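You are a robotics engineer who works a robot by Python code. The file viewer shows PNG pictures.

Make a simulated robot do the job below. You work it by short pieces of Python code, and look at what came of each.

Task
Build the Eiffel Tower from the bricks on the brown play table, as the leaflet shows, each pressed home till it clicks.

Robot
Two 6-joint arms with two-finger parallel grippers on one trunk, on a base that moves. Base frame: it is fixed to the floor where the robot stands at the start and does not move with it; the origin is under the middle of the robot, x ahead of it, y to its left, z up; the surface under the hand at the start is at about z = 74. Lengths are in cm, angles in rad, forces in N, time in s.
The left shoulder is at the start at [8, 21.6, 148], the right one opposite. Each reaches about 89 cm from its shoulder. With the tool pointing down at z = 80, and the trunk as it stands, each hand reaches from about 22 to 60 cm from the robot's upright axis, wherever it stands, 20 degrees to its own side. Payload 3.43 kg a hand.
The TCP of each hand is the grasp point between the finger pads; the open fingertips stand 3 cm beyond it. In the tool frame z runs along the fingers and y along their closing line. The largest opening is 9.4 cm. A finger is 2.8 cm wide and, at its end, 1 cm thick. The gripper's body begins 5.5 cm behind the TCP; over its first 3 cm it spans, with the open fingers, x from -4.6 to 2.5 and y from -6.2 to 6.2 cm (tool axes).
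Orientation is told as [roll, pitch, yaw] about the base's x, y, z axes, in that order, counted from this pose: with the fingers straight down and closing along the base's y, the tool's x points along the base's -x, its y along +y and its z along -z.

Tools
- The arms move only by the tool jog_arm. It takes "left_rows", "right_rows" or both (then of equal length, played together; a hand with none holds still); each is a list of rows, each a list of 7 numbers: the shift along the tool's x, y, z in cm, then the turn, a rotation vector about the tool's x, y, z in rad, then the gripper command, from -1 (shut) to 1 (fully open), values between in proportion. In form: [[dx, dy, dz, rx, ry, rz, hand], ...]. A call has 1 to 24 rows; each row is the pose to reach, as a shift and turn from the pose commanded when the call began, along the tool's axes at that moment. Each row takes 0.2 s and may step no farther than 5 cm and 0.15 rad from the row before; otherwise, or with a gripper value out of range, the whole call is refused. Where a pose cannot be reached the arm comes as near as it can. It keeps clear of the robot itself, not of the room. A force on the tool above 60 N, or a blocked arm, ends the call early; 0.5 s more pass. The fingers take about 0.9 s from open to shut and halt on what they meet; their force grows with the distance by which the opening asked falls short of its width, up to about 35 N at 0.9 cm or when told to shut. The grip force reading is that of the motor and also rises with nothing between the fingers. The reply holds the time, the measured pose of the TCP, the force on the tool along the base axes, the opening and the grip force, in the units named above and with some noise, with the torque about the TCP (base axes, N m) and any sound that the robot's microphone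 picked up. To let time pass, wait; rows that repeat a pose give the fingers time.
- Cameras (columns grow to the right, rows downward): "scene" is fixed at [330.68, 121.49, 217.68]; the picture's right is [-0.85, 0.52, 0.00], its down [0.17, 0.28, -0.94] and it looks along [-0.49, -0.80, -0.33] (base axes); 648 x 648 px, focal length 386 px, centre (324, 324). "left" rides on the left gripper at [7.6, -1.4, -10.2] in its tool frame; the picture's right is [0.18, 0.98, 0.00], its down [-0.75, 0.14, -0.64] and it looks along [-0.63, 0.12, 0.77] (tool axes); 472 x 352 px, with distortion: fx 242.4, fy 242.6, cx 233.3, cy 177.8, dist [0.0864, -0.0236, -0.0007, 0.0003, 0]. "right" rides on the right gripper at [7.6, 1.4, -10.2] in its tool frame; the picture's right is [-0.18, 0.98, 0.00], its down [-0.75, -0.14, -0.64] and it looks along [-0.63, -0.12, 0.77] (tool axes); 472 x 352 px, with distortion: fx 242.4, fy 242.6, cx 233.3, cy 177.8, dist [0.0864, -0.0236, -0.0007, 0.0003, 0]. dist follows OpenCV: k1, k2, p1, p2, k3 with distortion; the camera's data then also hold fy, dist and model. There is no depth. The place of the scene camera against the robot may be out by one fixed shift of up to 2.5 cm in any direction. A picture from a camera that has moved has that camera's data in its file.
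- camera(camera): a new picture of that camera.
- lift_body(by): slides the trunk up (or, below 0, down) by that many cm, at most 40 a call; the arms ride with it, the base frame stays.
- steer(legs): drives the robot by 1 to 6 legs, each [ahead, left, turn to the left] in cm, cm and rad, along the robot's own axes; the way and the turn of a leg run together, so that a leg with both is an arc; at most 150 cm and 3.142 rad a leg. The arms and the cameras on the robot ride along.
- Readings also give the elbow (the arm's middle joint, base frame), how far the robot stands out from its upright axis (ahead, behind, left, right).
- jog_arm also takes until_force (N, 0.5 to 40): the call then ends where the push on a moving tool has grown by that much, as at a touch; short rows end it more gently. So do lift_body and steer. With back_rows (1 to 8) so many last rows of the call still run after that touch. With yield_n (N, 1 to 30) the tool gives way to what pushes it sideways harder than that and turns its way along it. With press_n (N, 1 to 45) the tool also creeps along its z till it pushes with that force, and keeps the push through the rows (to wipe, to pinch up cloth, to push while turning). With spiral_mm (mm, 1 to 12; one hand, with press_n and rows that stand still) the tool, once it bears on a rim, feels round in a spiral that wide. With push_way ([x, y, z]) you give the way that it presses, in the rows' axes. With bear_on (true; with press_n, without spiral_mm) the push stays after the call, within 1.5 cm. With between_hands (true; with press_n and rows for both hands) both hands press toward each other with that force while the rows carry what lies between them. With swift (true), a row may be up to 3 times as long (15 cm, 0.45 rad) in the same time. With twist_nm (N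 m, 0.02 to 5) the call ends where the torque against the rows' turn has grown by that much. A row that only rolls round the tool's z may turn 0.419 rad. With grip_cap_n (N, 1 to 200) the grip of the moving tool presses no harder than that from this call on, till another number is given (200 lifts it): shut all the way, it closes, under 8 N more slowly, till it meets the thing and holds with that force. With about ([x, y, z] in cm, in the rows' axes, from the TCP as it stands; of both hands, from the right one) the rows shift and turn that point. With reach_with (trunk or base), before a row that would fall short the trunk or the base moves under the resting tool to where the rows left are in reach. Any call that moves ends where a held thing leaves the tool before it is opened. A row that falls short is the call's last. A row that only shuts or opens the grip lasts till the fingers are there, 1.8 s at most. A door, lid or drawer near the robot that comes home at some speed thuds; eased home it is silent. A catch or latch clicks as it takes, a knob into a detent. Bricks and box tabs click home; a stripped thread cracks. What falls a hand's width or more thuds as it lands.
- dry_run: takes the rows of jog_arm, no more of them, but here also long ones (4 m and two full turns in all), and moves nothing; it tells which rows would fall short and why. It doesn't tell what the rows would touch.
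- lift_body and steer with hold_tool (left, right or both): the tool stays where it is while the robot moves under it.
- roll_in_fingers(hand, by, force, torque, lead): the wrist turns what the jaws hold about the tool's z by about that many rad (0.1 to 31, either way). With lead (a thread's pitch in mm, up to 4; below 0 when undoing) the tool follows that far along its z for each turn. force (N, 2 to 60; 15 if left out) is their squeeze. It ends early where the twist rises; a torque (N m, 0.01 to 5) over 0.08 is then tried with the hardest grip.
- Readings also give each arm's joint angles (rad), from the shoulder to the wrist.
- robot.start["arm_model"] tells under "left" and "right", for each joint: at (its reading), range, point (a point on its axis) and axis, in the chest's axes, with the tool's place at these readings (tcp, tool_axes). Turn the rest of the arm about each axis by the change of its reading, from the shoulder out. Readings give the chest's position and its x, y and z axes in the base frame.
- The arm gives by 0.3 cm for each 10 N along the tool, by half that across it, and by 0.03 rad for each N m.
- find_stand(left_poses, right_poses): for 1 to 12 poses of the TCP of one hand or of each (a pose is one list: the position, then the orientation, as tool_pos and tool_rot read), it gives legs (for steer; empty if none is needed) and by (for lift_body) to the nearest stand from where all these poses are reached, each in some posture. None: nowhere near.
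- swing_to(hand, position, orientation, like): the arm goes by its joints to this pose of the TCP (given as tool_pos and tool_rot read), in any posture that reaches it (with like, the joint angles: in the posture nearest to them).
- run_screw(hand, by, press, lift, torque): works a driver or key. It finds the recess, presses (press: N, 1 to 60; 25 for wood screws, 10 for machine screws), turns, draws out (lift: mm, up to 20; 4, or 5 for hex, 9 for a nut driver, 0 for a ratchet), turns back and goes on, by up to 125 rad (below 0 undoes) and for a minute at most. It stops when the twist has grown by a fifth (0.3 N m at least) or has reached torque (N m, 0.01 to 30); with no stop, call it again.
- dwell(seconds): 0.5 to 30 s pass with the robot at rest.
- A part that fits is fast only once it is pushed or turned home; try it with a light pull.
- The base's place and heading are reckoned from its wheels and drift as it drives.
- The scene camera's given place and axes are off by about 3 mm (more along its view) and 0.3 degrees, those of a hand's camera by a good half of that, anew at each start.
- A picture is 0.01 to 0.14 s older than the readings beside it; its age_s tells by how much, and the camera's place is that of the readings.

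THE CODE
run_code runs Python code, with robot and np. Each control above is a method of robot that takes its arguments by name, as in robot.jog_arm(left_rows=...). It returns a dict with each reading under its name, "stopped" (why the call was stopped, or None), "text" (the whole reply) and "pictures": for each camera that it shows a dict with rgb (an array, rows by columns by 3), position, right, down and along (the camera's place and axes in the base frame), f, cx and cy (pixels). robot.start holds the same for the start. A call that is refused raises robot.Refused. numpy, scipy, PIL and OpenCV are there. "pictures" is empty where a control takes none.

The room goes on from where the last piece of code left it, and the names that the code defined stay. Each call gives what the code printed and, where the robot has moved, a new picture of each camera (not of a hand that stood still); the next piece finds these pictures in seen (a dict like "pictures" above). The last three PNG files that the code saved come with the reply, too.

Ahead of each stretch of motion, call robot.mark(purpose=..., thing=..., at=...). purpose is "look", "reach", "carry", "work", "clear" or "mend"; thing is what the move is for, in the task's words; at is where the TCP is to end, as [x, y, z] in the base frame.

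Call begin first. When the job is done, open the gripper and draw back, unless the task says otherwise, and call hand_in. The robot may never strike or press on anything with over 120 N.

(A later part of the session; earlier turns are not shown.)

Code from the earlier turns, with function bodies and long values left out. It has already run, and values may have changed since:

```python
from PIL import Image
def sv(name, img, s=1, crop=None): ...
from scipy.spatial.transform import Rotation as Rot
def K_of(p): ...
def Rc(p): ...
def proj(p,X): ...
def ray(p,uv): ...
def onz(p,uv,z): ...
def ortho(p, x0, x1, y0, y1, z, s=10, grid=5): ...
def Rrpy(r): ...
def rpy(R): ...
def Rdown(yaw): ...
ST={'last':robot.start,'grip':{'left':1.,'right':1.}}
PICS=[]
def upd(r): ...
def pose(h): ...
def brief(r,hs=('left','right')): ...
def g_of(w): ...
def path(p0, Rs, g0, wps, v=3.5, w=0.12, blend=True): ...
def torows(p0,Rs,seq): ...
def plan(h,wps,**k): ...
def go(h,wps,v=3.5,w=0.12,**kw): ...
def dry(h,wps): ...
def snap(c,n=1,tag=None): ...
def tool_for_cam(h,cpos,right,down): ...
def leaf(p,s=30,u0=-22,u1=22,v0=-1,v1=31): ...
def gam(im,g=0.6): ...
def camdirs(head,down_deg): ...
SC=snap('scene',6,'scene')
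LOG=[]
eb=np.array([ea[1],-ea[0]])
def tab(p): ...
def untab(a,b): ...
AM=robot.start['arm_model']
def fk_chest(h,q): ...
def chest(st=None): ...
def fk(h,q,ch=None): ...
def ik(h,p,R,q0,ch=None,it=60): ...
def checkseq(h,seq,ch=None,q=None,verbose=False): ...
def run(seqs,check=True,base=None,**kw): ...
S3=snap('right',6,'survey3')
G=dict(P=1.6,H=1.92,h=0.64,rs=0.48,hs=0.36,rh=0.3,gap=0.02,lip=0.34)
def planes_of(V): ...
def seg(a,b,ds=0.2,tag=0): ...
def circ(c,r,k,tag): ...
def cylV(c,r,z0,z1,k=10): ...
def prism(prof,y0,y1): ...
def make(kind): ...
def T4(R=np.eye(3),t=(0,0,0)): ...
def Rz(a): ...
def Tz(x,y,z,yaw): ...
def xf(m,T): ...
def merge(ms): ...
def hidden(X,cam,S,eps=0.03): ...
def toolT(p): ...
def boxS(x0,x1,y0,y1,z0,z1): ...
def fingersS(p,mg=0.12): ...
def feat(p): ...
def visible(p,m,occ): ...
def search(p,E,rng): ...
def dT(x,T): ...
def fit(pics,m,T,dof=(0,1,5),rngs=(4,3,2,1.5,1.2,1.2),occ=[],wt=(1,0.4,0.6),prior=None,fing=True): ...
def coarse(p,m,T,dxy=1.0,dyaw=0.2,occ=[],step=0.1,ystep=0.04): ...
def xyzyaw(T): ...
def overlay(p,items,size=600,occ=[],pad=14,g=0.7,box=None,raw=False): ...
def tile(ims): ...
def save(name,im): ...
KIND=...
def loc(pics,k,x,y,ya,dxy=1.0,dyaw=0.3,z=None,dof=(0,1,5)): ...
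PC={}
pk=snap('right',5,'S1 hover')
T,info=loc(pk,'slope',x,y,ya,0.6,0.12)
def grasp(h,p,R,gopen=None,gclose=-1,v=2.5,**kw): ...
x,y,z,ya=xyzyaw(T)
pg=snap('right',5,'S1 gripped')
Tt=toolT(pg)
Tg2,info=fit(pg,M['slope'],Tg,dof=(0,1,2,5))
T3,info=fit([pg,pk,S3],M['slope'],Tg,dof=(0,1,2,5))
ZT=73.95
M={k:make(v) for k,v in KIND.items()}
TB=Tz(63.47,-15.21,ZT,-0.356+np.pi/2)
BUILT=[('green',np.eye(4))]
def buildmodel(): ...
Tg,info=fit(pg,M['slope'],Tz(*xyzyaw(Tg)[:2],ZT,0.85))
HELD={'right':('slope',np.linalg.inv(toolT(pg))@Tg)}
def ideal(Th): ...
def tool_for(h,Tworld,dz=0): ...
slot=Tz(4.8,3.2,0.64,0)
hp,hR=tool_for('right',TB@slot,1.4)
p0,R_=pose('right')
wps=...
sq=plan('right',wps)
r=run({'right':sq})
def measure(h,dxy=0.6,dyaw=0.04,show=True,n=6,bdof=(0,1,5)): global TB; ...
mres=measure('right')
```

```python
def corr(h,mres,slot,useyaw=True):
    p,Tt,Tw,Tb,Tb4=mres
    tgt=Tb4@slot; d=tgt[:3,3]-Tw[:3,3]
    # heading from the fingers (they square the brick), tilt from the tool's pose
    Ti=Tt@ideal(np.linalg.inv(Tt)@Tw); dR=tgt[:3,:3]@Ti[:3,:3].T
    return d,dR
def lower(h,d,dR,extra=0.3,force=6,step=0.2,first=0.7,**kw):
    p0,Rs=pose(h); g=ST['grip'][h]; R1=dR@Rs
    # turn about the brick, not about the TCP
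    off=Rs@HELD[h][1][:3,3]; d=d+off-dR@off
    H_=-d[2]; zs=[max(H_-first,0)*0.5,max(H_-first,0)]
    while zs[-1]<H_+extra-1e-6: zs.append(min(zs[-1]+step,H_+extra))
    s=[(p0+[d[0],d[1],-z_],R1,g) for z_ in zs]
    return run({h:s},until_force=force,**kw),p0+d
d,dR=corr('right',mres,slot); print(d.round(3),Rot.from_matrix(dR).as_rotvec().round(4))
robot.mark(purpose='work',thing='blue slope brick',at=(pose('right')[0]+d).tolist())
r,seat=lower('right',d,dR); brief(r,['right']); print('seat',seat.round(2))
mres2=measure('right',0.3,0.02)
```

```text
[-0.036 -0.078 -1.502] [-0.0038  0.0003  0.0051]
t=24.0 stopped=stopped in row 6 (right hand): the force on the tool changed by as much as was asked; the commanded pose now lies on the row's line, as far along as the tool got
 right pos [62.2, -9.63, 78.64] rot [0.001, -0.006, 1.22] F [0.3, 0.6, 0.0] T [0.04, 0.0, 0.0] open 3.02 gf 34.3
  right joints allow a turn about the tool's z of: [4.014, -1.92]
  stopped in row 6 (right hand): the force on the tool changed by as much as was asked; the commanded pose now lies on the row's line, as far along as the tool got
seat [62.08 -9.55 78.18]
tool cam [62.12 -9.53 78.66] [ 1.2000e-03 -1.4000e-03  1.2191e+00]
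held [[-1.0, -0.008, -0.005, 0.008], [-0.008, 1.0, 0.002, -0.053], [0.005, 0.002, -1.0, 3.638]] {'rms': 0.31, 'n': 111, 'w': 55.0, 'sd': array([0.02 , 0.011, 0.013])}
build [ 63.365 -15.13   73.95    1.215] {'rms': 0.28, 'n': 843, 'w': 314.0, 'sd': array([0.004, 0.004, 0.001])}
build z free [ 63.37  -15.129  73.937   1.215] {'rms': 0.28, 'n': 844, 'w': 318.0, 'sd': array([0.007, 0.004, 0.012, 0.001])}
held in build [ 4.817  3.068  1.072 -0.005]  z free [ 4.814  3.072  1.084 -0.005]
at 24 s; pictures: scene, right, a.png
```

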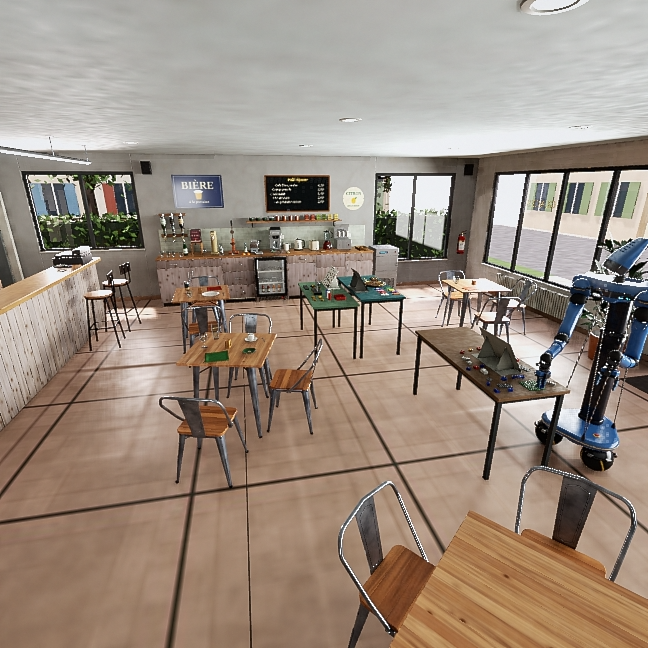

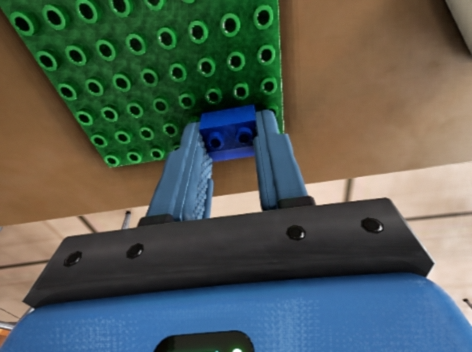

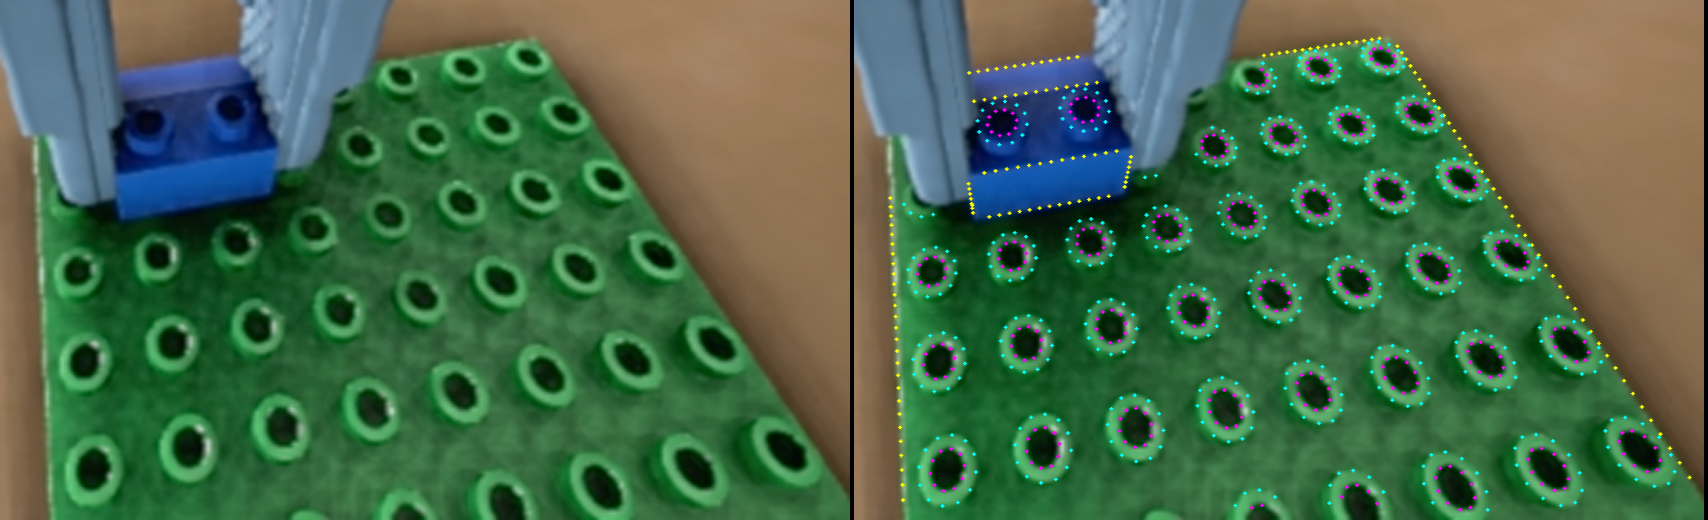

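```python
d,dR=corr('right',mres2,slot); print(d.round(3),Rot.from_matrix(dR).as_rotvec().round(4))
p0,Rs=pose('right')
s=[(p0+[d[0],d[1],0.03],Rs,-1)]*2+[(p0+[d[0],d[1],-z_],Rs,-1) for z_ in np.arange(0.15,1.3,0.15)]
r=run({'right':s},until_force=20); brief(r,['right']); print('seat',(p0+d).round(2))
mres3=measure('right',0.3,0.02)
```

```text
[-0.125  0.031 -0.444] [-0.0018 -0.0006 -0.0037]
t=26.3 stopped=None
 right pos [62.1, -9.49, 78.21] rot [0.002, 0.002, 1.22] F [-4.2, -0.6, 16.9] T [0.13, 0.22, 0.02] open 3.02 gf 35.0
  right joints allow a turn about the tool's z of: [4.014, -1.92]
  heard: click
seat [62.08 -9.6  78.2 ]
tool cam [62.01 -9.49 78.24] [0.004  0.0021 1.2198]
held [[-1.0, -0.007, -0.005, 0.003], [-0.007, 1.0, 0.002, -0.058], [0.005, 0.002, -1.0, 3.637]] {'rms': 0.31, 'n': 111, 'w': 54.0, 'sd': array([0.02 , 0.011, 0.013])}
build [ 63.36  -15.125  73.95    1.214] {'rms': 0.31, 'n': 840, 'w': 293.0, 'sd': array([0.005, 0.004, 0.001])}
build z free [ 63.374 -15.121  73.912   1.214] {'rms': 0.28, 'n': 841, 'w': 311.0, 'sd': array([0.007, 0.004, 0.011, 0.001])}
held in build [ 4.798e+00  3.192e+00  6.500e-01 -2.000e-03]  z free [ 4.790e+00  3.203e+00  6.890e-01 -2.000e-03]
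at 26 s; pictures: scene, right, a.png
```

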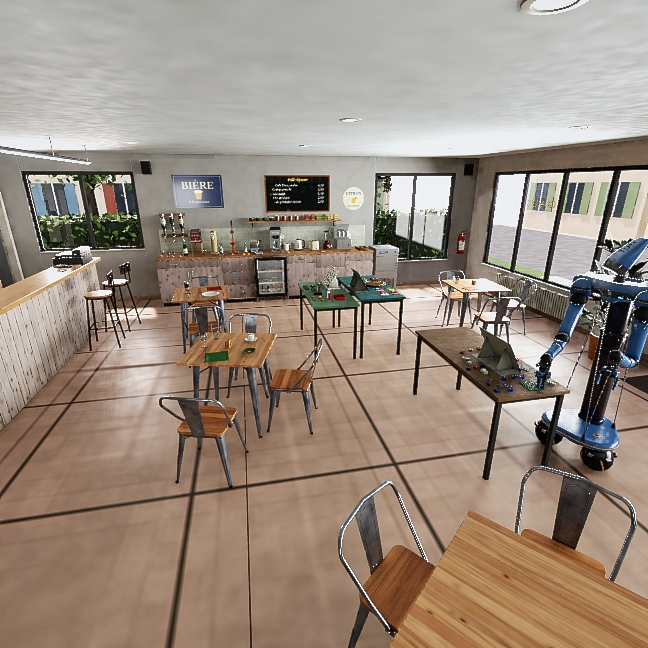

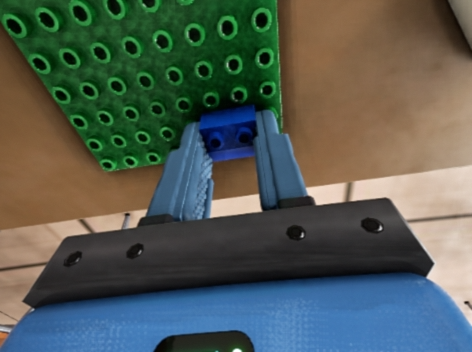

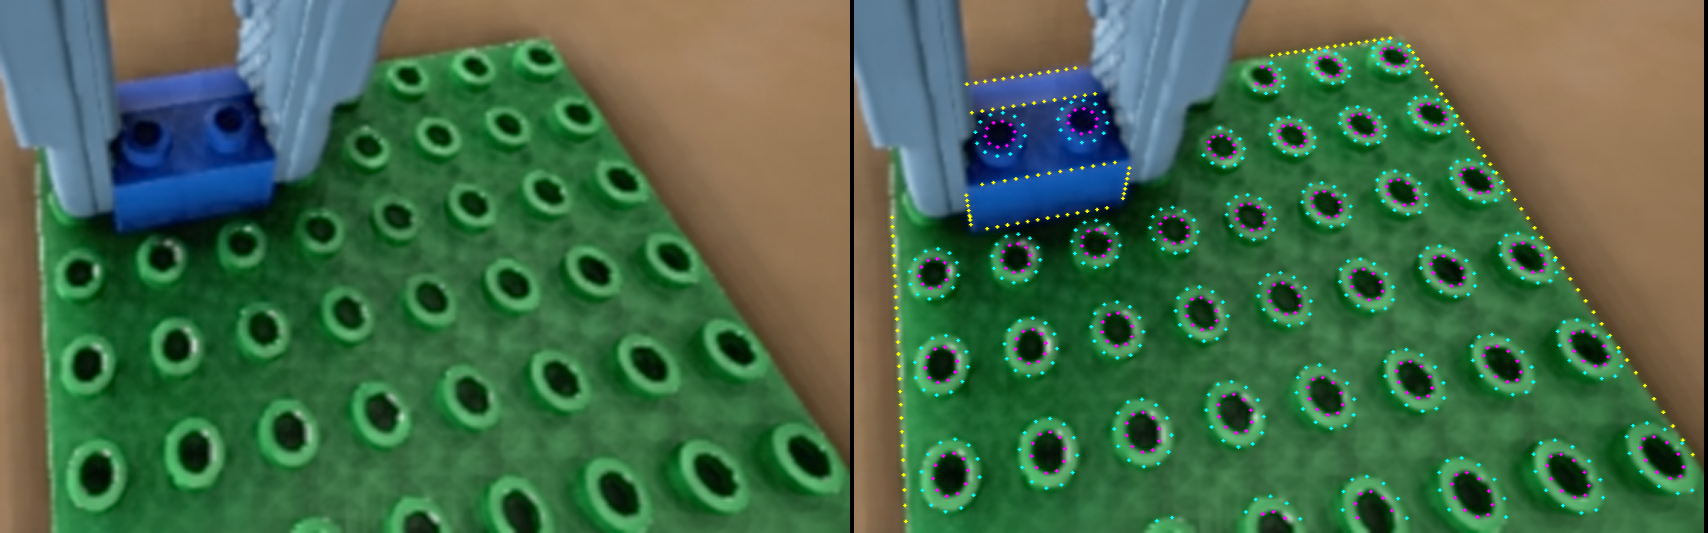

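```python
TB=mres3[4]; BUILT.append(('slope',slot))
def lastcmd(h):
    e_=LOG[-1][3][h]; return e_[0],e_[1]
def release_seq(h,wopen,up=3.0):
    # ease the push off, open, rise; starts from the commanded pose
    pm,Rm=pose(h); Fz=ST['last'][h+'_force'][2]
    b=(pm-[0,0,max(Fz,0)*0.035],Rm); g=ST['grip'][h]; go_=g_of(wopen)
    s=[(pm,Rm,g),(pm,Rm,go_),(pm+[0,0,up*.3],Rm,go_),(pm+[0,0,up],Rm,go_)]
    return b,s
def cont(s,wps,**k):
    wps=[(p,R,s[-1][2] if g is None else g) for p,R,g in wps]
    return s+path(s[-1][0],s[-1][1],s[-1][2],wps,**k)
b,s=release_seq('right',4.4)
robot.mark(purpose='clear',thing='blue slope brick',at=s[-1][0].tolist())
r=run({'right':s},base={'right':b}); brief(r,['right'])
pc=snap('right',4,'after S1'); Tq,info=fit(pc,buildmodel(),TB,dof=(0,1,2,5),rngs=(3,2,1.5,1.2)); print(xyzyaw(Tq).round(3),info)
save('a.png',overlay(pc,[(buildmodel(),Tq)],800,raw=True))
x,y,z,ya=xyzyaw(PC['B4'][1]); ya-=np.pi
wps=[([57,-14,85],Rdown(0.9),g_of(5)),([36,-44,85],Rdown(-0.35),g_of(5.2)),([x+1,y+3,84],Rdown(ya+0.12),g_of(5.2)),([x,y,82.5],Rdown(ya),g_of(5.2))]
sq=plan('right',wps,v=4,w=0.13); print(checkseq('right',sq),len(sq))
robot.mark(purpose='reach',thing='blue 1x2 brick',at=[x,y,77.7])
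r=run({'right':sq}); brief(r,['right'])
pk=snap('right',5,'B4 hover')
T,info=loc(pk,'b12',x,y,ya,0.7,0.2); print(xyzyaw(T).round(3),info)
save('b.png',overlay(pk,[(M['b12'],T)],500,raw=True))
```

```text
t=27.7 stopped=None
 right pos [61.91, -9.49, 81.07] rot [0.0, 0.002, 1.22] F [-0.9, 0.4, 0.2] T [0.01, 0.0, -0.02] open 4.46 gf 0.0
  right joints allow a turn about the tool's z of: [4.014, -1.92]
[ 63.56  -15.028  73.7     1.203] {'rms': 0.46, 'n': 1081, 'w': 235.0, 'sd': array([0.008, 0.007, 0.019, 0.001])}
(np.float64(0.0009689227911810069), array([0.59, 1.2 , 0.62, 2.86, 0.02, 2.05]), array([ 1.27871168e+00,  4.98150705e-01,  0.00000000e+00,  1.22269912e+00,
       -3.28795801e-04, -1.72114666e+00,  7.78629258e-02])) 21
t=32.4 stopped=None
 right pos [23.23, -72.14, 82.48] rot [0.001, 0.003, -1.354] F [-0.1, -0.3, 0.2] T [0.05, 0.02, 0.02] open 5.14 gf 0.0
  right joints allow a turn about the tool's z of: [2.793, -2.967]
[ 23.234 -71.816  73.95   -1.278] {'rms': 0.33, 'n': 119, 'w': 58.0, 'sd': array([0.014, 0.014, 0.014])}
at 32 s; pictures: scene, right, a.png, b.png
```

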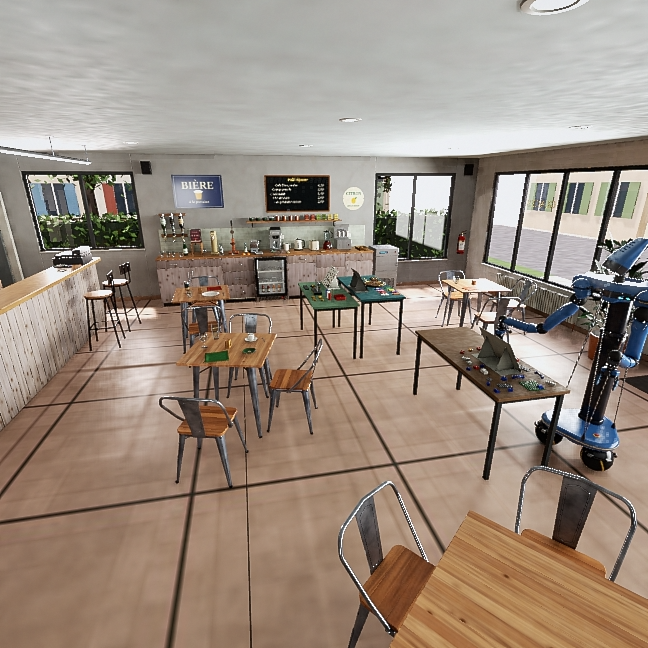

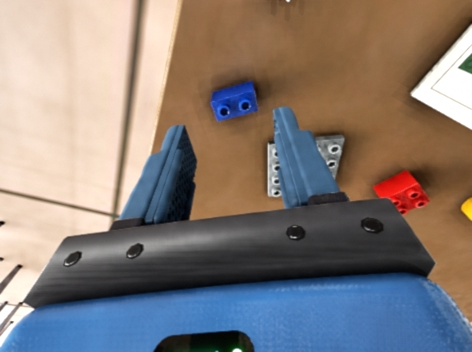

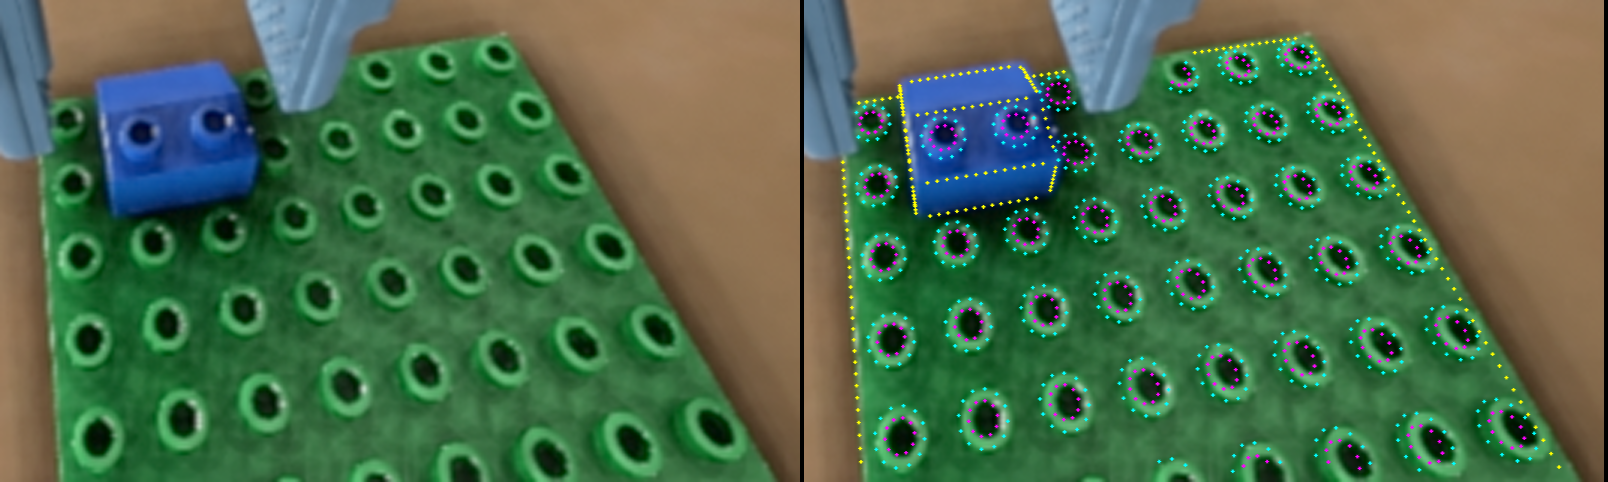

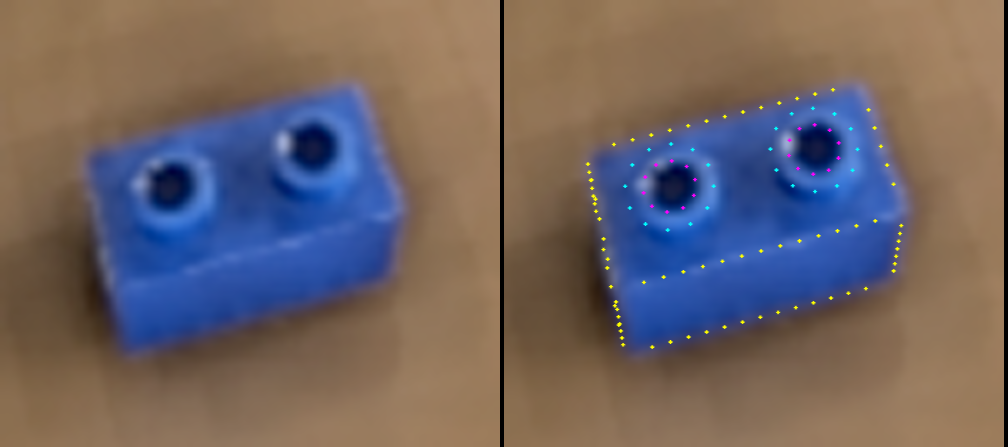

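```python
def fitb(p,T0,mb=None,dxy=0.7,dyaw=0.04,occ=[],dzs=(0,),ystep=0.02):
    mb=mb or buildmodel(); best=None
    for dz in dzs:
        Tc=coarse(p,mb,dT(np.array([0,0,dz,0,0,0]),T0),dxy,dyaw,occ=occ,ystep=ystep)
        Tc,i_=fit(p,mb,Tc,dof=(0,1,2,5),occ=occ,rngs=(2.5,2,1.5,1.5,1.2,1.2))
        if best is None or i_['w']>best[1]['w']: best=(Tc,i_)
    return best
Tq,info=fitb(pc,TB); print(xyzyaw(Tq).round(3),info)
x,y,z,ya=xyzyaw(T)
def pick(h,k,Tw,psi,tip=0.75,xoff=0.0,lift=None,gopen=None,**kw):
    R=Rdown(psi); p=Tw[:3,3]+[0,0,3+tip]+R[:,0]*xoff
    r=grasp(h,p,R,gopen=gopen,**kw); brief(r,[h])
    pg=snap(h,5,'gripped'); Tt=toolT(pg)
    # the fingers centre and square the piece
    Th=np.linalg.inv(T4(R,p))@Tw; Th=ideal(Th); Th[1,3]=-0.05 if h=='right' else 0
    T0=Tt@Th; T0=Tz(*T0[:2,3],Tw[2,3],xyzyaw(T0)[3])
    T0=coarse(pg,M[k],T0,0.35,0.0,step=0.05)
    Tg,info=fit(pg,M[k],T0,rngs=(2,1.5,1.2,1.2)); Tg2,i2=fit(pg,M[k],Tg,dof=(0,1,2,5),rngs=(2,1.5,1.2,1.2))
    HELD[h]=(k,np.linalg.inv(Tt)@Tg); print('in hand',HELD[h][1][:3].round(3).tolist(),info,'\n z free',(np.linalg.inv(Tt)@Tg2)[:3,3].round(3),i2)
    save('b.png',overlay(pg,[(M[k],Tg)],500,raw=True,pad=25))
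    return pg
pg=pick('right','b12',T,ya)
```

```text
[ 63.572 -15.089  73.986   1.208] {'rms': 0.31, 'n': 1076, 'w': 407.0, 'sd': array([0.007, 0.005, 0.014, 0.001])}
t=34.7 stopped=None
 right pos [23.49, -71.68, 77.76] rot [-0.001, -0.003, -1.282] F [-0.2, -0.4, 0.1] T [0.0, 0.01, 0.03] open 3.04 gf 35.3
  left_mean force: [-0.13, 0.0, -0.09]
  right_mean force: [-0.18, -0.04, -0.13]
  right joints allow a turn about the tool's z of: [2.967, -2.967]
in hand [[-1.0, 0.017, -0.003, -0.182], [0.017, 1.0, -0.002, -0.135], [0.003, -0.002, -1.0, 3.809]] {'rms': 0.44, 'n': 107, 'w': 35.0, 'sd': array([0.017, 0.015, 0.017])} 
 z free [-0.294 -0.155  4.021] {'rms': 0.37, 'n': 107, 'w': 42.0, 'sd': array([0.023, 0.075, 0.123, 0.015])}
at 35 s; pictures: scene, right, b.png
```

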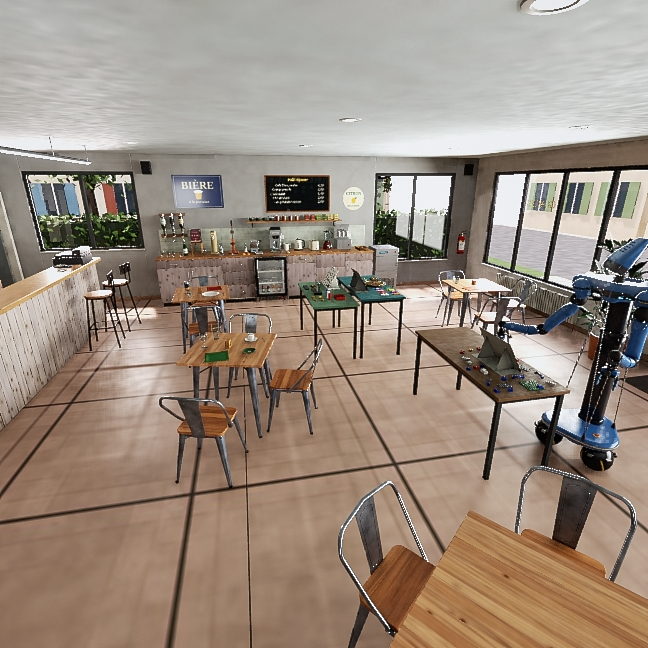

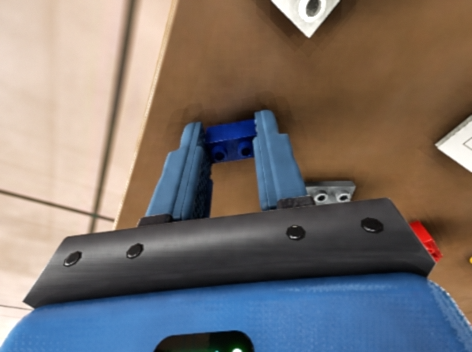

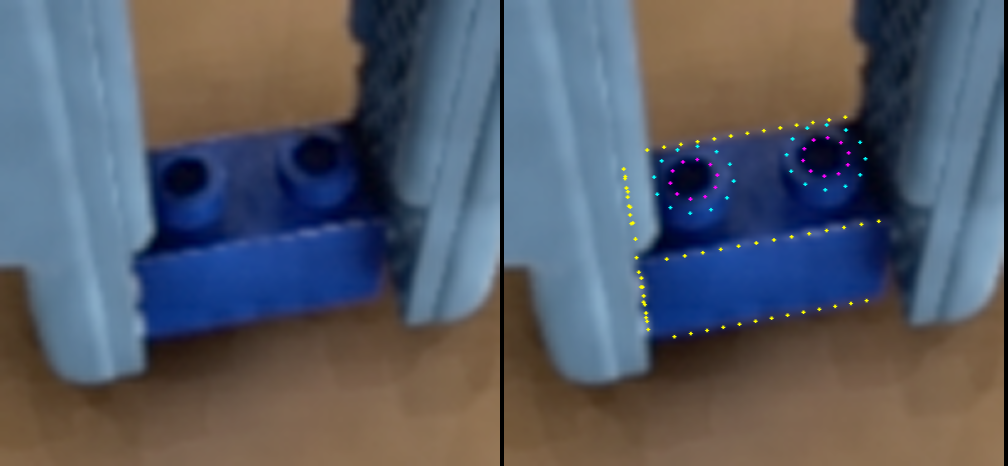

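```python
def applyrow(c,row): return c[0]+c[1]@np.array(row[:3]), c[1]@Rot.from_rotvec(row[3:6]).as_matrix()
def audit(h):
    c=None
    for a,kw,r,tg in LOG:
        if h+'_rows' not in a: continue
        pm=np.array(r[h+'_tool_pos']); Rm=Rrpy(r[h+'_tool_rot']); ch=np.array(r['chest position'])
        if c is None or r['stopped']: c=(pm.copy(),Rm); ch0=ch; print('reset'); continue
        c=(c[0]+(ch-ch0)*[0,0,1]*(abs(ch[2]-ch0[2])>5),c[1]); ch0=ch
        c=applyrow(c,a[h+'_rows'][-1]); pf,Rf,_=fk(h,r[h+'_joint angles'],chest(r))
        print(len(a[h+'_rows']),'meas-cmd',(pm-c[0]).round(2),Rot.from_matrix(Rm@c[1].T).as_rotvec().round(4),'| meas-tgt',(pm-tg[h][0]).round(2),'| fk-meas',(pf-pm).round(2),ch)
audit('right')
for p in PICS[5:]:
    s=p['state']; print(p['tag'],'cam-read',(toolT(p)[:3,3]-s['right_tool_pos']).round(2),Rot.from_matrix(toolT(p)[:3,:3]@Rrpy(s['right_tool_rot']).T).as_rotvec().round(4))
```

```text
reset
12 meas-cmd [ 0.16 -0.04 -0.17] [-0.0015  0.0013 -0.0039] | meas-tgt [ 0.16 -0.04 -0.17] | fk-meas [-0.04  0.11  0.08] [-0.0000e+00  5.0000e-02  1.4809e+02]
6 meas-cmd [-0.05 -0.01 -0.14] [ 0.0035  0.001  -0.0039] | meas-tgt [-0.13  0.08 -0.07] | fk-meas [0.18 0.06 0.02] [1.5000e-01 3.0000e-02 1.3195e+02]
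19 meas-cmd [ 0.15 -0.07  0.03] [ 0.0051  0.0025 -0.0067] | meas-tgt [0.02 0.08 0.05] | fk-meas [ 0.07 -0.04 -0.03] [ 1.4000e-01 -1.0000e-02  1.3195e+02]
reset
10 meas-cmd [0.02 0.11 0.77] [-0.0072  0.0037  0.    ] | meas-tgt [0.02 0.11 0.77] | fk-meas [-0.01  0.02  0.07] [-2.7000e-01  8.0000e-02  1.3201e+02]
4 meas-cmd [-0.15  0.13  0.04] [-0.0079  0.0018 -0.    ] | meas-tgt [-0.19  0.   -0.14] | fk-meas [0.17 0.05 0.12] [7.0000e-02 3.0000e-02 1.3195e+02]
21 meas-cmd [-0.1  -0.17  0.58] [-0.0047  0.0015  0.0026] | meas-tgt [ 0.05 -0.32 -0.02] | fk-meas [ 0.14 -0.06  0.14] [ 1.2000e-01 -1.0000e-02  1.3195e+02]
6 meas-cmd [ 0.15 -0.06  0.64] [-0.0079  0.0016 -0.0013] | meas-tgt [0.26 0.14 0.06] | fk-meas [0.   0.17 0.02] [1.1000e-01 1.0000e-02 1.3195e+02]
survey2 cam-read [-0.16  0.08  0.11] [-0.0017  0.0002  0.0005]
survey3 cam-read [-0.04 -0.01 -0.07] [ 0.0014  0.0023 -0.0015]
S1 hover cam-read [-0.05  0.12  0.04] [0.0011 0.0031 0.0016]
S1 gripped cam-read [0.01 0.03 0.06] [-0.     -0.0019 -0.0015]
hover cam-read [0.04 0.   0.02] [ 0.0021 -0.0019 -0.0008]
hover cam-read [-0.08  0.1   0.02] [-0.0042  0.0018 -0.0009]
hover cam-read [-0.09  0.    0.03] [ 0.0006  0.0019 -0.0002]
after S1 cam-read [0.02 0.09 0.16] [0.0009 0.0024 0.0006]
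B4 hover cam-read [-0.11 -0.03  0.1 ] [-0.004   0.0005  0.0015]
gripped cam-read [-0.35  0.08 -0.  ] [-0.0006  0.0005  0.0006]
at 35 s; pictures: none, as the robot has not moved
```

```python
def fingersS(p,mg=0.12):
    w=p['state'][p['cam']+'_opening']/2; S=[]
    for s in(-1,1):
        V=np.array([(x,s*y,z) for x,y,z in [(-1.4-mg,w-0.12,3+mg),(1.4+mg,w-0.12,3+mg),(-1.4-mg,w+1+mg,3+mg),(1.4+mg,w+1+mg,3+mg),(-1.5-mg,w-0.16,-5.5),(1.5+mg,w-0.16,-5.5),(-1.5-mg,w+2.6,-5.5),(1.5+mg,w+2.6,-5.5),(1.4+mg,w+2,0.9),(-1.4-mg,w+2,0.9)]])
        S.append((V,planes_of(V)))
    S.append(boxS(-4.6,2.6,-7,7,-9,-5.2))
    return xf(dict(E=np.zeros((0,7)),S=S),toolT(p))['S']
Tt=toolT(pg); Tg=Tt@HELD['right'][1]
Tg,info=fit(pg,M['b12'],Tg,rngs=(2,1.5,1.2,1.2)); Tg2,i2=fit(pg,M['b12'],Tg,dof=(0,1,2,5),rngs=(2,1.5,1.2,1.2))
print((np.linalg.inv(Tt)@Tg)[:3].round(3),info,(np.linalg.inv(Tt)@Tg2)[:3,3].round(3),i2)
HELD['right']=('b12',np.linalg.inv(Tt)@Tg)
save('b.png',overlay(pg,[(M['b12'],Tg)],500,raw=True,pad=25))
ch0=(np.zeros(3),np.eye(3)); q_=np.array(AM['left']['at'])
RT={}
for r_ in range(12,70,4):
    ok=[]
    for dz in np.arange(10,90,1.):
        q,er,mar=ik('left',[7.97+r_,21.58,-dz],Rdown(0),[0,.5,0,1.4,0,-1.8,0],ch0,30)
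        if er<0.02 and mar[4]>0.02 and mar[2]>0.25 and mar[1]>.02: ok.append(dz)
    RT[r_]=(min(ok),max(ok)) if ok else None
print(RT)
pl=snap('left',3,'corner')
sv('a.png',pl['rgb'],3)
print(tab(onz(pl,[[40,56]],ZT)[0]),tab(onz(pl,[[120,94]],0)[0]))
for uv in((486,478),(543,468),(416,394),(459,389)): print(uv,tab(onz(SC,[uv],3.0)[0]).round(0))
Image.fromarray(ortho(pk,-10,50,-110,-50,0,10,10)).save('c.png')
pS=[p for p in PICS if p['tag']=='S1 hover'][0]
Image.fromarray(ortho(pS,-40,50,-50,40,28,8,10)).save('c.png')
```

```text
[[-1.000e+00  5.000e-03 -3.000e-03 -1.880e-01]
 [ 5.000e-03  1.000e+00 -2.000e-03 -9.200e-02]
 [ 3.000e-03 -2.000e-03 -1.000e+00  3.809e+00]] {'rms': 0.42, 'n': 83, 'w': 28.0, 'sd': array([0.025, 0.016, 0.019])} [-0.239 -0.11   3.909] {'rms': 0.42, 'n': 83, 'w': 28.0, 'sd': array([0.027, 0.089, 0.144, 0.019])}
{12: (np.float64(53.0), np.float64(87.0)), 16: (np.float64(51.0), np.float64(86.0)), 20: (np.float64(49.0), np.float64(85.0)), 24: (np.float64(47.0), np.float64(84.0)), 28: (np.float64(48.0), np.float64(82.0)), 32: (np.float64(48.0), np.float64(80.0)), 36: (np.float64(48.0), np.float64(78.0)), 40: (np.float64(47.0), np.float64(75.0)), 44: (np.float64(45.0), np.float64(72.0)), 48: (np.float64(43.0), np.float64(69.0)), 52: (np.float64(41.0), np.float64(64.0)), 56: (np.float64(38.0), np.float64(59.0)), 60: (np.float64(33.0), np.float64(53.0)), 64: (np.float64(26.0), np.float64(44.0)), 68: (np.float64(14.0), np.float64(27.0))}
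[-1.28407787 -1.77996735] [55.45017816  4.16062327]
(486, 478) [56.  6.]
(543, 468) [4. 6.]
(416, 394) [ 54. 138.]
(459, 389) [  2. 139.]
at 35 s; pictures: b.png, a.png, c.png
```

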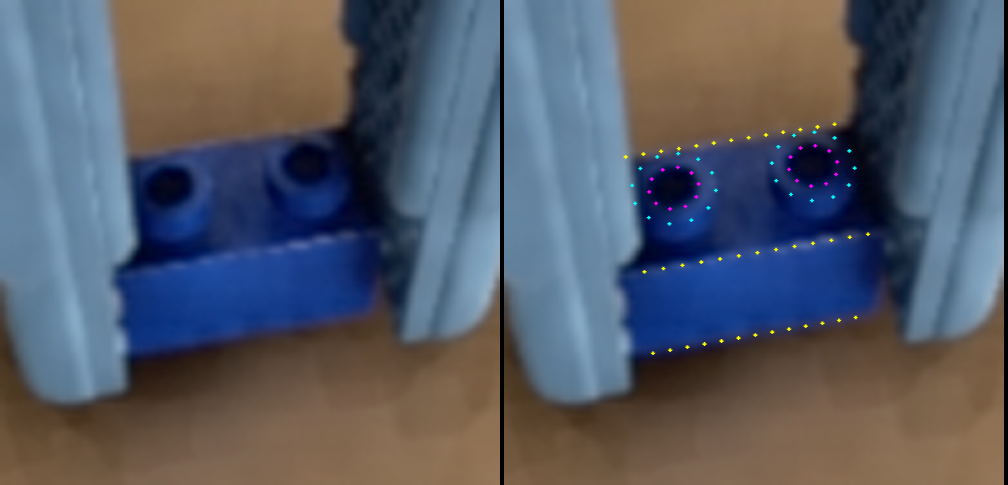

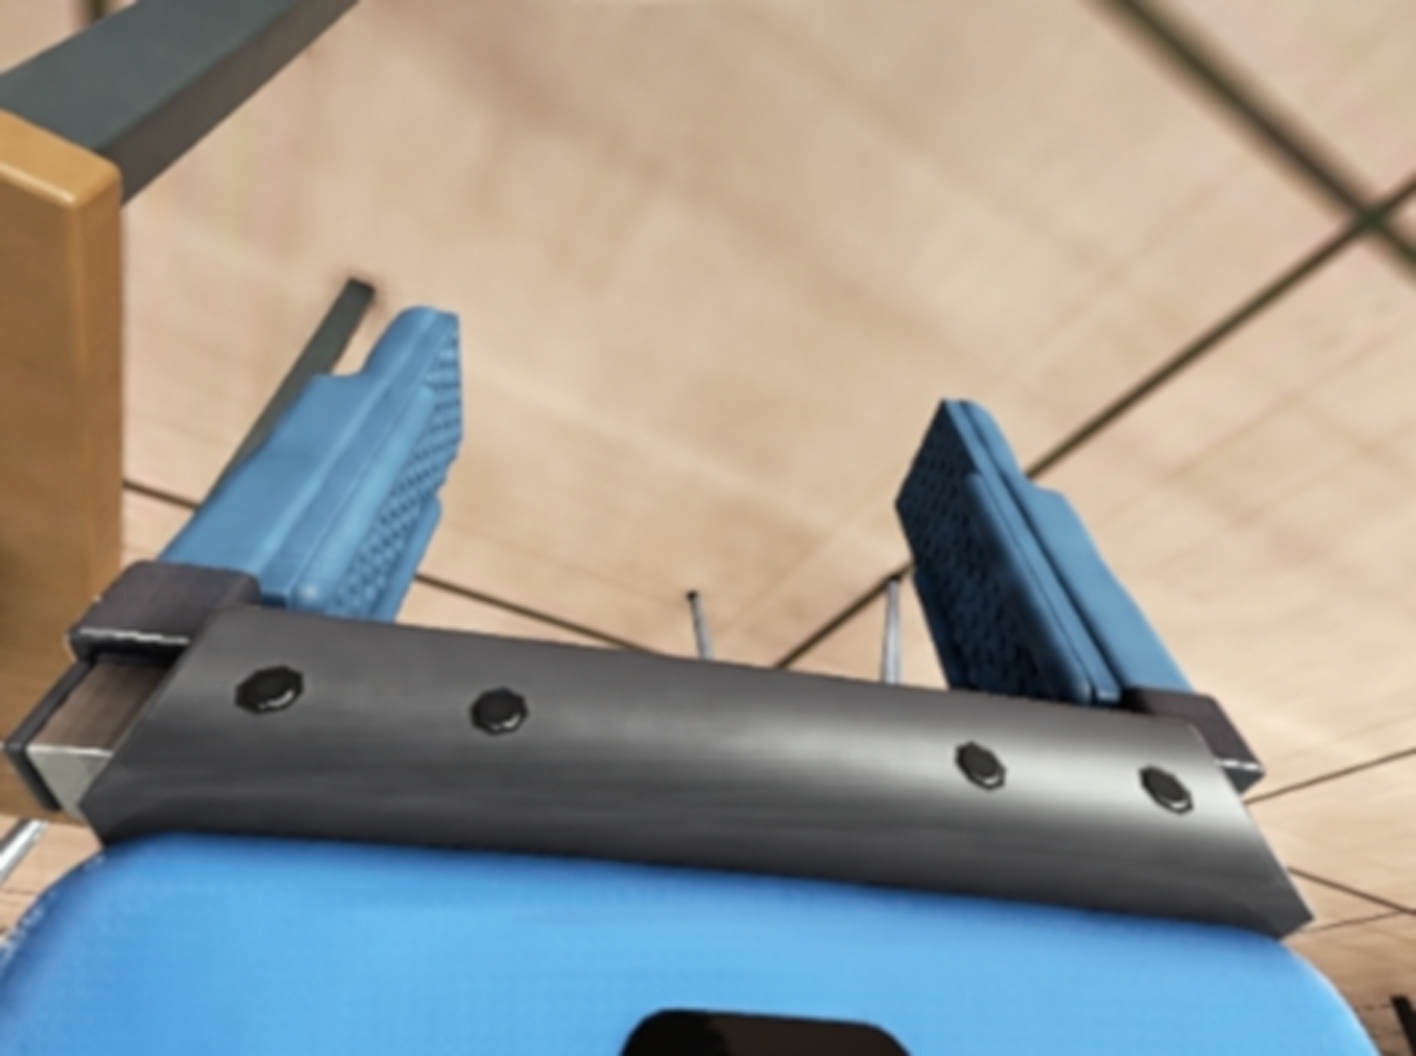

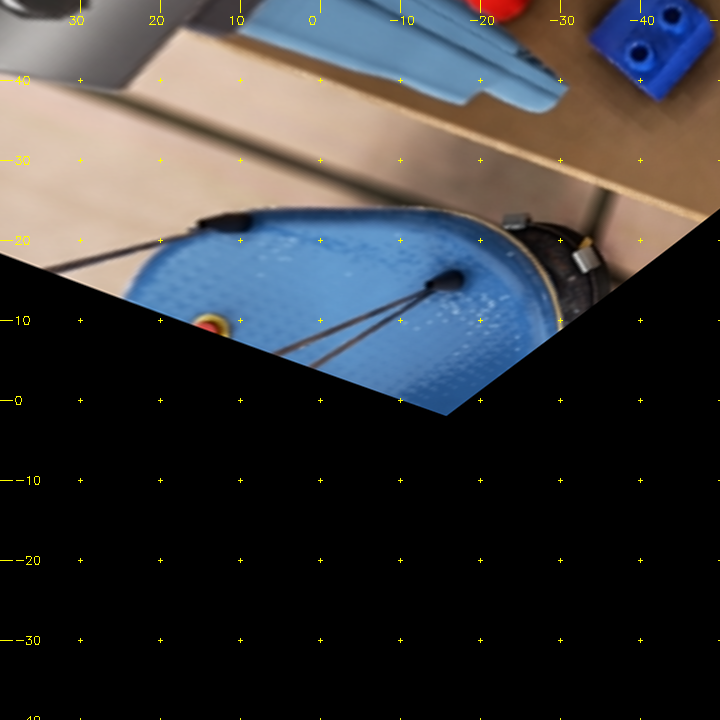

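```python
ITEMS=dict(build=(24.3,10.8),S2=(38.2,24.4),S3=(55,8.8),S4=(55.4,45.9),B1=(45,7.6),B2=(55,19.6),B3=(42.3,47.9),A1=(7.2,23.8),A2=(26.3,23.8),G1=(10.1,37.8),G2=(43.6,15.6),W2=(46.1,38.5),WS1=(7.7,10.3),R1=(48.3,46.8),P22=(48.9,27.5),WS2=(47.4,63.6),RR=(5.6,52),W1=(5.1,67.7),P44=(13.6,81.2),R3=(23.7,80.5),Or=(31.7,83.5),R2=(43.4,76.2))
HB=np.arctan2(eb[1],eb[0])
LEGS=[untab(a+da,b+db) for a,b in((3,4),(55.5,4.5),(3,136),(55.5,136)) for da in(-2,2) for db in(-2,2)]
def base_clear(xy,hd):
    Rb=Rz(hd)[:2,:2]; cs=np.array([[12,20],[12,-20],[-21,0.]])
    best=99
    for L in LEGS:
        q=Rb.T@(L-xy)
        for i in range(3):
            a_,b_=cs[i],cs[(i+1)%3]; t=np.clip((q-a_)@(b_-a_)/((b_-a_)@(b_-a_)),0,1); best=min(best,np.linalg.norm(q-a_-t*(b_-a_))-13)
    return best
def stand_info(a,b,hd,names=None):
    xy=untab(a,b); Rb=Rz(hd)[:2,:2]; out={}
    for nm,(ia,ib) in ITEMS.items():
        if names and nm not in names: continue
        q=Rb.T@(untab(ia,ib)-xy)
        out[nm]=(q.round(0).tolist(),round(np.linalg.norm(q-[8,21.6])),round(np.linalg.norm(q-[8,-21.6])))
    print('stand',a,b,round(np.degrees(hd-HB)),'clear %.1f'%base_clear(xy,hd)); print('  ',out)
nm=['build','S2','S3','S4','B1','B2','B3','A1','G1','G2','W2','WS1','R1']
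for a,b,dh in((30,-26,-25),(31,-27,-35),(33,-27,-45)): stand_info(a,b,HB+np.radians(dh),nm)
xy=untab(31,-27); hd=HB+np.radians(-35); Rb=Rz(hd)[:2,:2]
for nm_ in('S3','B1','B2','G2','build'):
    q=Rb.T@(untab(*ITEMS[nm_])-xy); az=np.arctan2(q[1]-21.6,q[0]-8)
    for z in(77.7-4,84-4):
        print(nm_,z,dry('left',[([q[0],q[1],z],Rdown(az),1)]))
```

```text
stand 30 -26 -25 clear 0.9
   {'build': ([36.0, 10.0], 30, 42), 'S2': ([42.0, 29.0], 35, 61), 'S3': ([21.0, 37.0], 20, 60), 'S4': ([54.0, 53.0], 56, 88), 'B1': ([24.0, 28.0], 17, 52), 'B2': ([31.0, 42.0], 31, 67), 'B3': ([62.0, 42.0], 58, 84), 'A1': ([55.0, 0.0], 51, 52), 'G1': ([66.0, 9.0], 60, 66), 'G2': ([32.0, 30.0], 25, 57), 'W2': ([52.0, 42.0], 48, 77), 'WS1': ([42.0, -5.0], 43, 38), 'R1': ([58.0, 47.0], 56, 85)}
stand 31 -27 -35 clear 2.4
   {'build': ([35.0, 16.0], 27, 46), 'S2': ([38.0, 35.0], 33, 64), 'S3': ([16.0, 40.0], 20, 62), 'S4': ([46.0, 62.0], 55, 92), 'B1': ([20.0, 31.0], 16, 54), 'B2': ([24.0, 46.0], 30, 70), 'B3': ([55.0, 52.0], 56, 87), 'A1': ([55.0, 10.0], 49, 57), 'G1': ([65.0, 20.0], 57, 71), 'G2': ([28.0, 35.0], 24, 60), 'W2': ([45.0, 50.0], 47, 81), 'WS1': ([44.0, 2.0], 41, 43), 'R1': ([51.0, 57.0], 55, 89)}
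stand 33 -27 -45 clear 3.4
   {'build': ([33.0, 21.0], 25, 49), 'S2': ([33.0, 40.0], 31, 66), 'S3': ([10.0, 41.0], 19, 62), 'S4': ([36.0, 67.0], 54, 93), 'B1': ([16.0, 33.0], 14, 55), 'B2': ([17.0, 49.0], 29, 71), 'B3': ([46.0, 60.0], 54, 90), 'A1': ([54.0, 18.0], 46, 61), 'G1': ([62.0, 30.0], 55, 74), 'G2': ([23.0, 38.0], 22, 61), 'W2': ([37.0, 56.0], 45, 82), 'WS1': ([44.0, 8.0], 39, 47), 'R1': ([41.0, 63.0], 53, 91)}
S3 73.7 left hand would fall short: row 1 (row 1: the arm would meet the robot's body; short by 18.2 cm and 0.646 rad; no clear posture reaches the last pose from here; it does with the base -7.1 cm ahead and -7.1 to the left; it does with the tool turned by [-0.489, -0.209, 0.0] rad about the base axes; with reach_with the robot looks for a place from which the rows are in reach)
S3 80 left hand would fall short: row 1 (row 1: the arm would meet the robot's body; short by 16.9 cm and 0.646 rad; no clear posture reaches the last pose from here; it does with the base -7.1 cm ahead and -7.1 to the left; with reach_with the robot looks for a place from which the rows are in reach)
B1 73.7 left hand would fall short: row 1 (row 1: the arm would meet the robot's body; short by 8.8 cm and 0.244 rad; no clear posture reaches the last pose from here; it does with the base 0.0 cm ahead and 10.0 to the left; it does with the tool turned by [0.07, 0.524, 0.0] rad about the base axes; with reach_with the robot looks for a place from which the rows are in reach)
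B1 80 left hand would fall short: row 1 (row 1: the arm would meet the robot's body; short by 7.5 cm and 0.227 rad; no clear posture reaches the last pose from here; it does with the base 0.0 cm ahead and 10.0 to the left; it does with the tool turned by [0.419, 0.332, 0.0] rad about the base axes; with reach_with the robot looks for a place from which the rows are in reach)
B2 73.7 every row is in reach
B2 80 every row is in reach
G2 73.7 left hand would fall short: row 1 (row 1: the arm would meet the robot's body; short by 2.9 cm and 0.07 rad; the last pose is in reach with the trunk moved by 10.0 cm; with reach_with the robot looks for a place from which the rows are in reach)
G2 80 left hand would fall short: row 1 (row 1: the arm would meet the robot's body; short by 2.0 cm and 0.052 rad; the last pose is in reach with the trunk moved by 15.0 cm; with reach_with the robot looks for a place from which the rows are in reach)
build 73.7 every row is in reach
build 80 every row is in reach
at 35 s; pictures: scene
```

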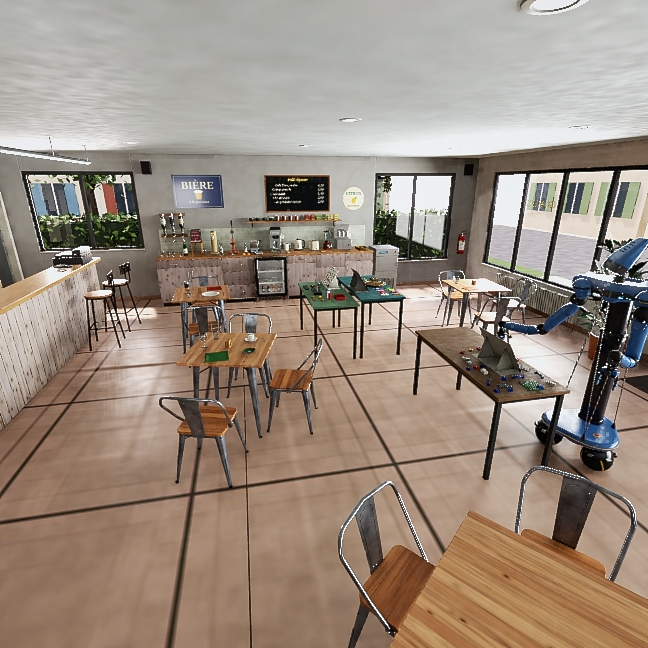

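```python
def bpose(st=None):
    x,y,h_=(st or ST['last'])['robot x, y, heading']; return np.array([x,y]),h_
def twist_to(xy0,h0,xy1,h1):
    d=Rz(-h0)[:2,:2]@(np.array(xy1)-xy0); th=h1-h0
    if abs(th)<1e-6: return [float(d[0]),float(d[1]),0.]
    V=np.array([[np.sin(th),-(1-np.cos(th))],[1-np.cos(th),np.sin(th)]])/th
    v=np.linalg.solve(V,d); return [float(v[0]),float(v[1]),float(th)]
def sim_legs(xy,h_,legs,k=20):
    out=[]
    for v0,v1,th in legs:
        for i in range(k):
            xy=xy+Rz(h_+th/k/2)[:2,:2]@np.array([v0,v1])/k; h_+=th/k; out.append((xy.copy(),h_))
    return out
def route(stands):
    xy,h_=bpose(); legs=[]
    for a,b,hd in stands:
        legs.append(twist_to(xy,h_,untab(a,b),hd)); xy,h_=untab(a,b),hd
    return legs
def table_dist(xy):
    a,b=tab(xy); return np.hypot(max(-1-a,0,a-59.5),max(-1.5-b,0,b-141))
def route_info(legs):
    xy,h_=bpose(); tr=sim_legs(xy,h_,legs); Rb=Rz(h_)[:2,:2]
    print('legs',np.round(legs,2).tolist(),'base-leg clear %.1f'%min(base_clear(*t) for t in tr),'axis-table %.1f'%min(table_dist(t[0]) for t in tr))
    for hnd in('left','right'):
        q=Rb.T@(pose(hnd)[0][:2]-xy); print(' ',hnd,'z %.0f'%pose(hnd)[0][2],[tab(t[0]+Rz(t[1])[:2,:2]@q).round(0).tolist() for t in tr[::5]+tr[-1:]])
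    print('  axis',[tab(t[0]).round(0).tolist() for t in tr[::5]+tr[-1:]])
robot.mark(purpose='carry',thing='blue 1x2 brick',at=[34,-28,87])
r=upd(robot.lift_body(by=4)); brief(r,['right'])
p0,Rs=pose('right')
r=go('right',[(p0+[1,6,3],Rdown(-1.15),-1),([35,-29,87],Rdown(0.1),-1)],v=4,w=0.13); brief(r,['right'])
route_info(route([(29,-32,HB)]))
route_info(route([(-27,-25,-0.95),(29,-32,HB)]))
```

```text
t=35.8 stopped=None
 right pos [23.43, -71.61, 81.9] rot [-0.001, -0.003, -1.282] F [-0.2, -0.2, -0.5] T [-0.01, 0.0, -0.01] open 3.04 gf 35.3
t=39.3 stopped=None
 right pos [35.05, -28.88, 86.46] rot [-0.004, 0.0, 0.097] F [-0.4, -0.8, -1.5] T [-0.03, 0.03, -0.01] open 3.04 gf 35.2
  right joints allow a turn about the tool's z of: [3.316, -2.618]
legs [[32.56, 94.02, -1.91]] base-leg clear 5.5 axis-table 29.3
  left z 91 [[-7.0, -18.0], [12.0, -23.0], [30.0, -19.0], [45.0, -6.0], [51.0, 8.0]]
  right z 86 [[1.0, 32.0], [-5.0, 25.0], [-7.0, 17.0], [-5.0, 8.0], [-0.0, 3.0]]
  axis [[-40.0, 13.0], [-32.0, -11.0], [-14.0, -28.0], [9.0, -35.0], [29.0, -32.0]]
legs [[7.59, 45.61, -0.95], [20.51, 54.98, -0.96]] base-leg clear 8.1 axis-table 30.5
  left z 91 [[-9.0, -17.0], [-2.0, -20.0], [5.0, -22.0], [12.0, -22.0], [20.0, -20.0], [31.0, -15.0], [40.0, -9.0], [47.0, -0.0], [51.0, 8.0]]
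  right z 86 [[1.0, 33.0], [-4.0, 31.0], [-9.0, 27.0], [-13.0, 23.0], [-15.0, 17.0], [-12.0, 12.0], [-9.0, 8.0], [-4.0, 4.0], [-0.0, 3.0]]
  axis [[-40.0, 15.0], [-41.0, 4.0], [-38.0, -8.0], [-33.0, -18.0], [-25.0, -27.0], [-11.0, -33.0], [3.0, -36.0], [18.0, -35.0], [29.0, -32.0]]
at 39 s; pictures: scene, right, left
```

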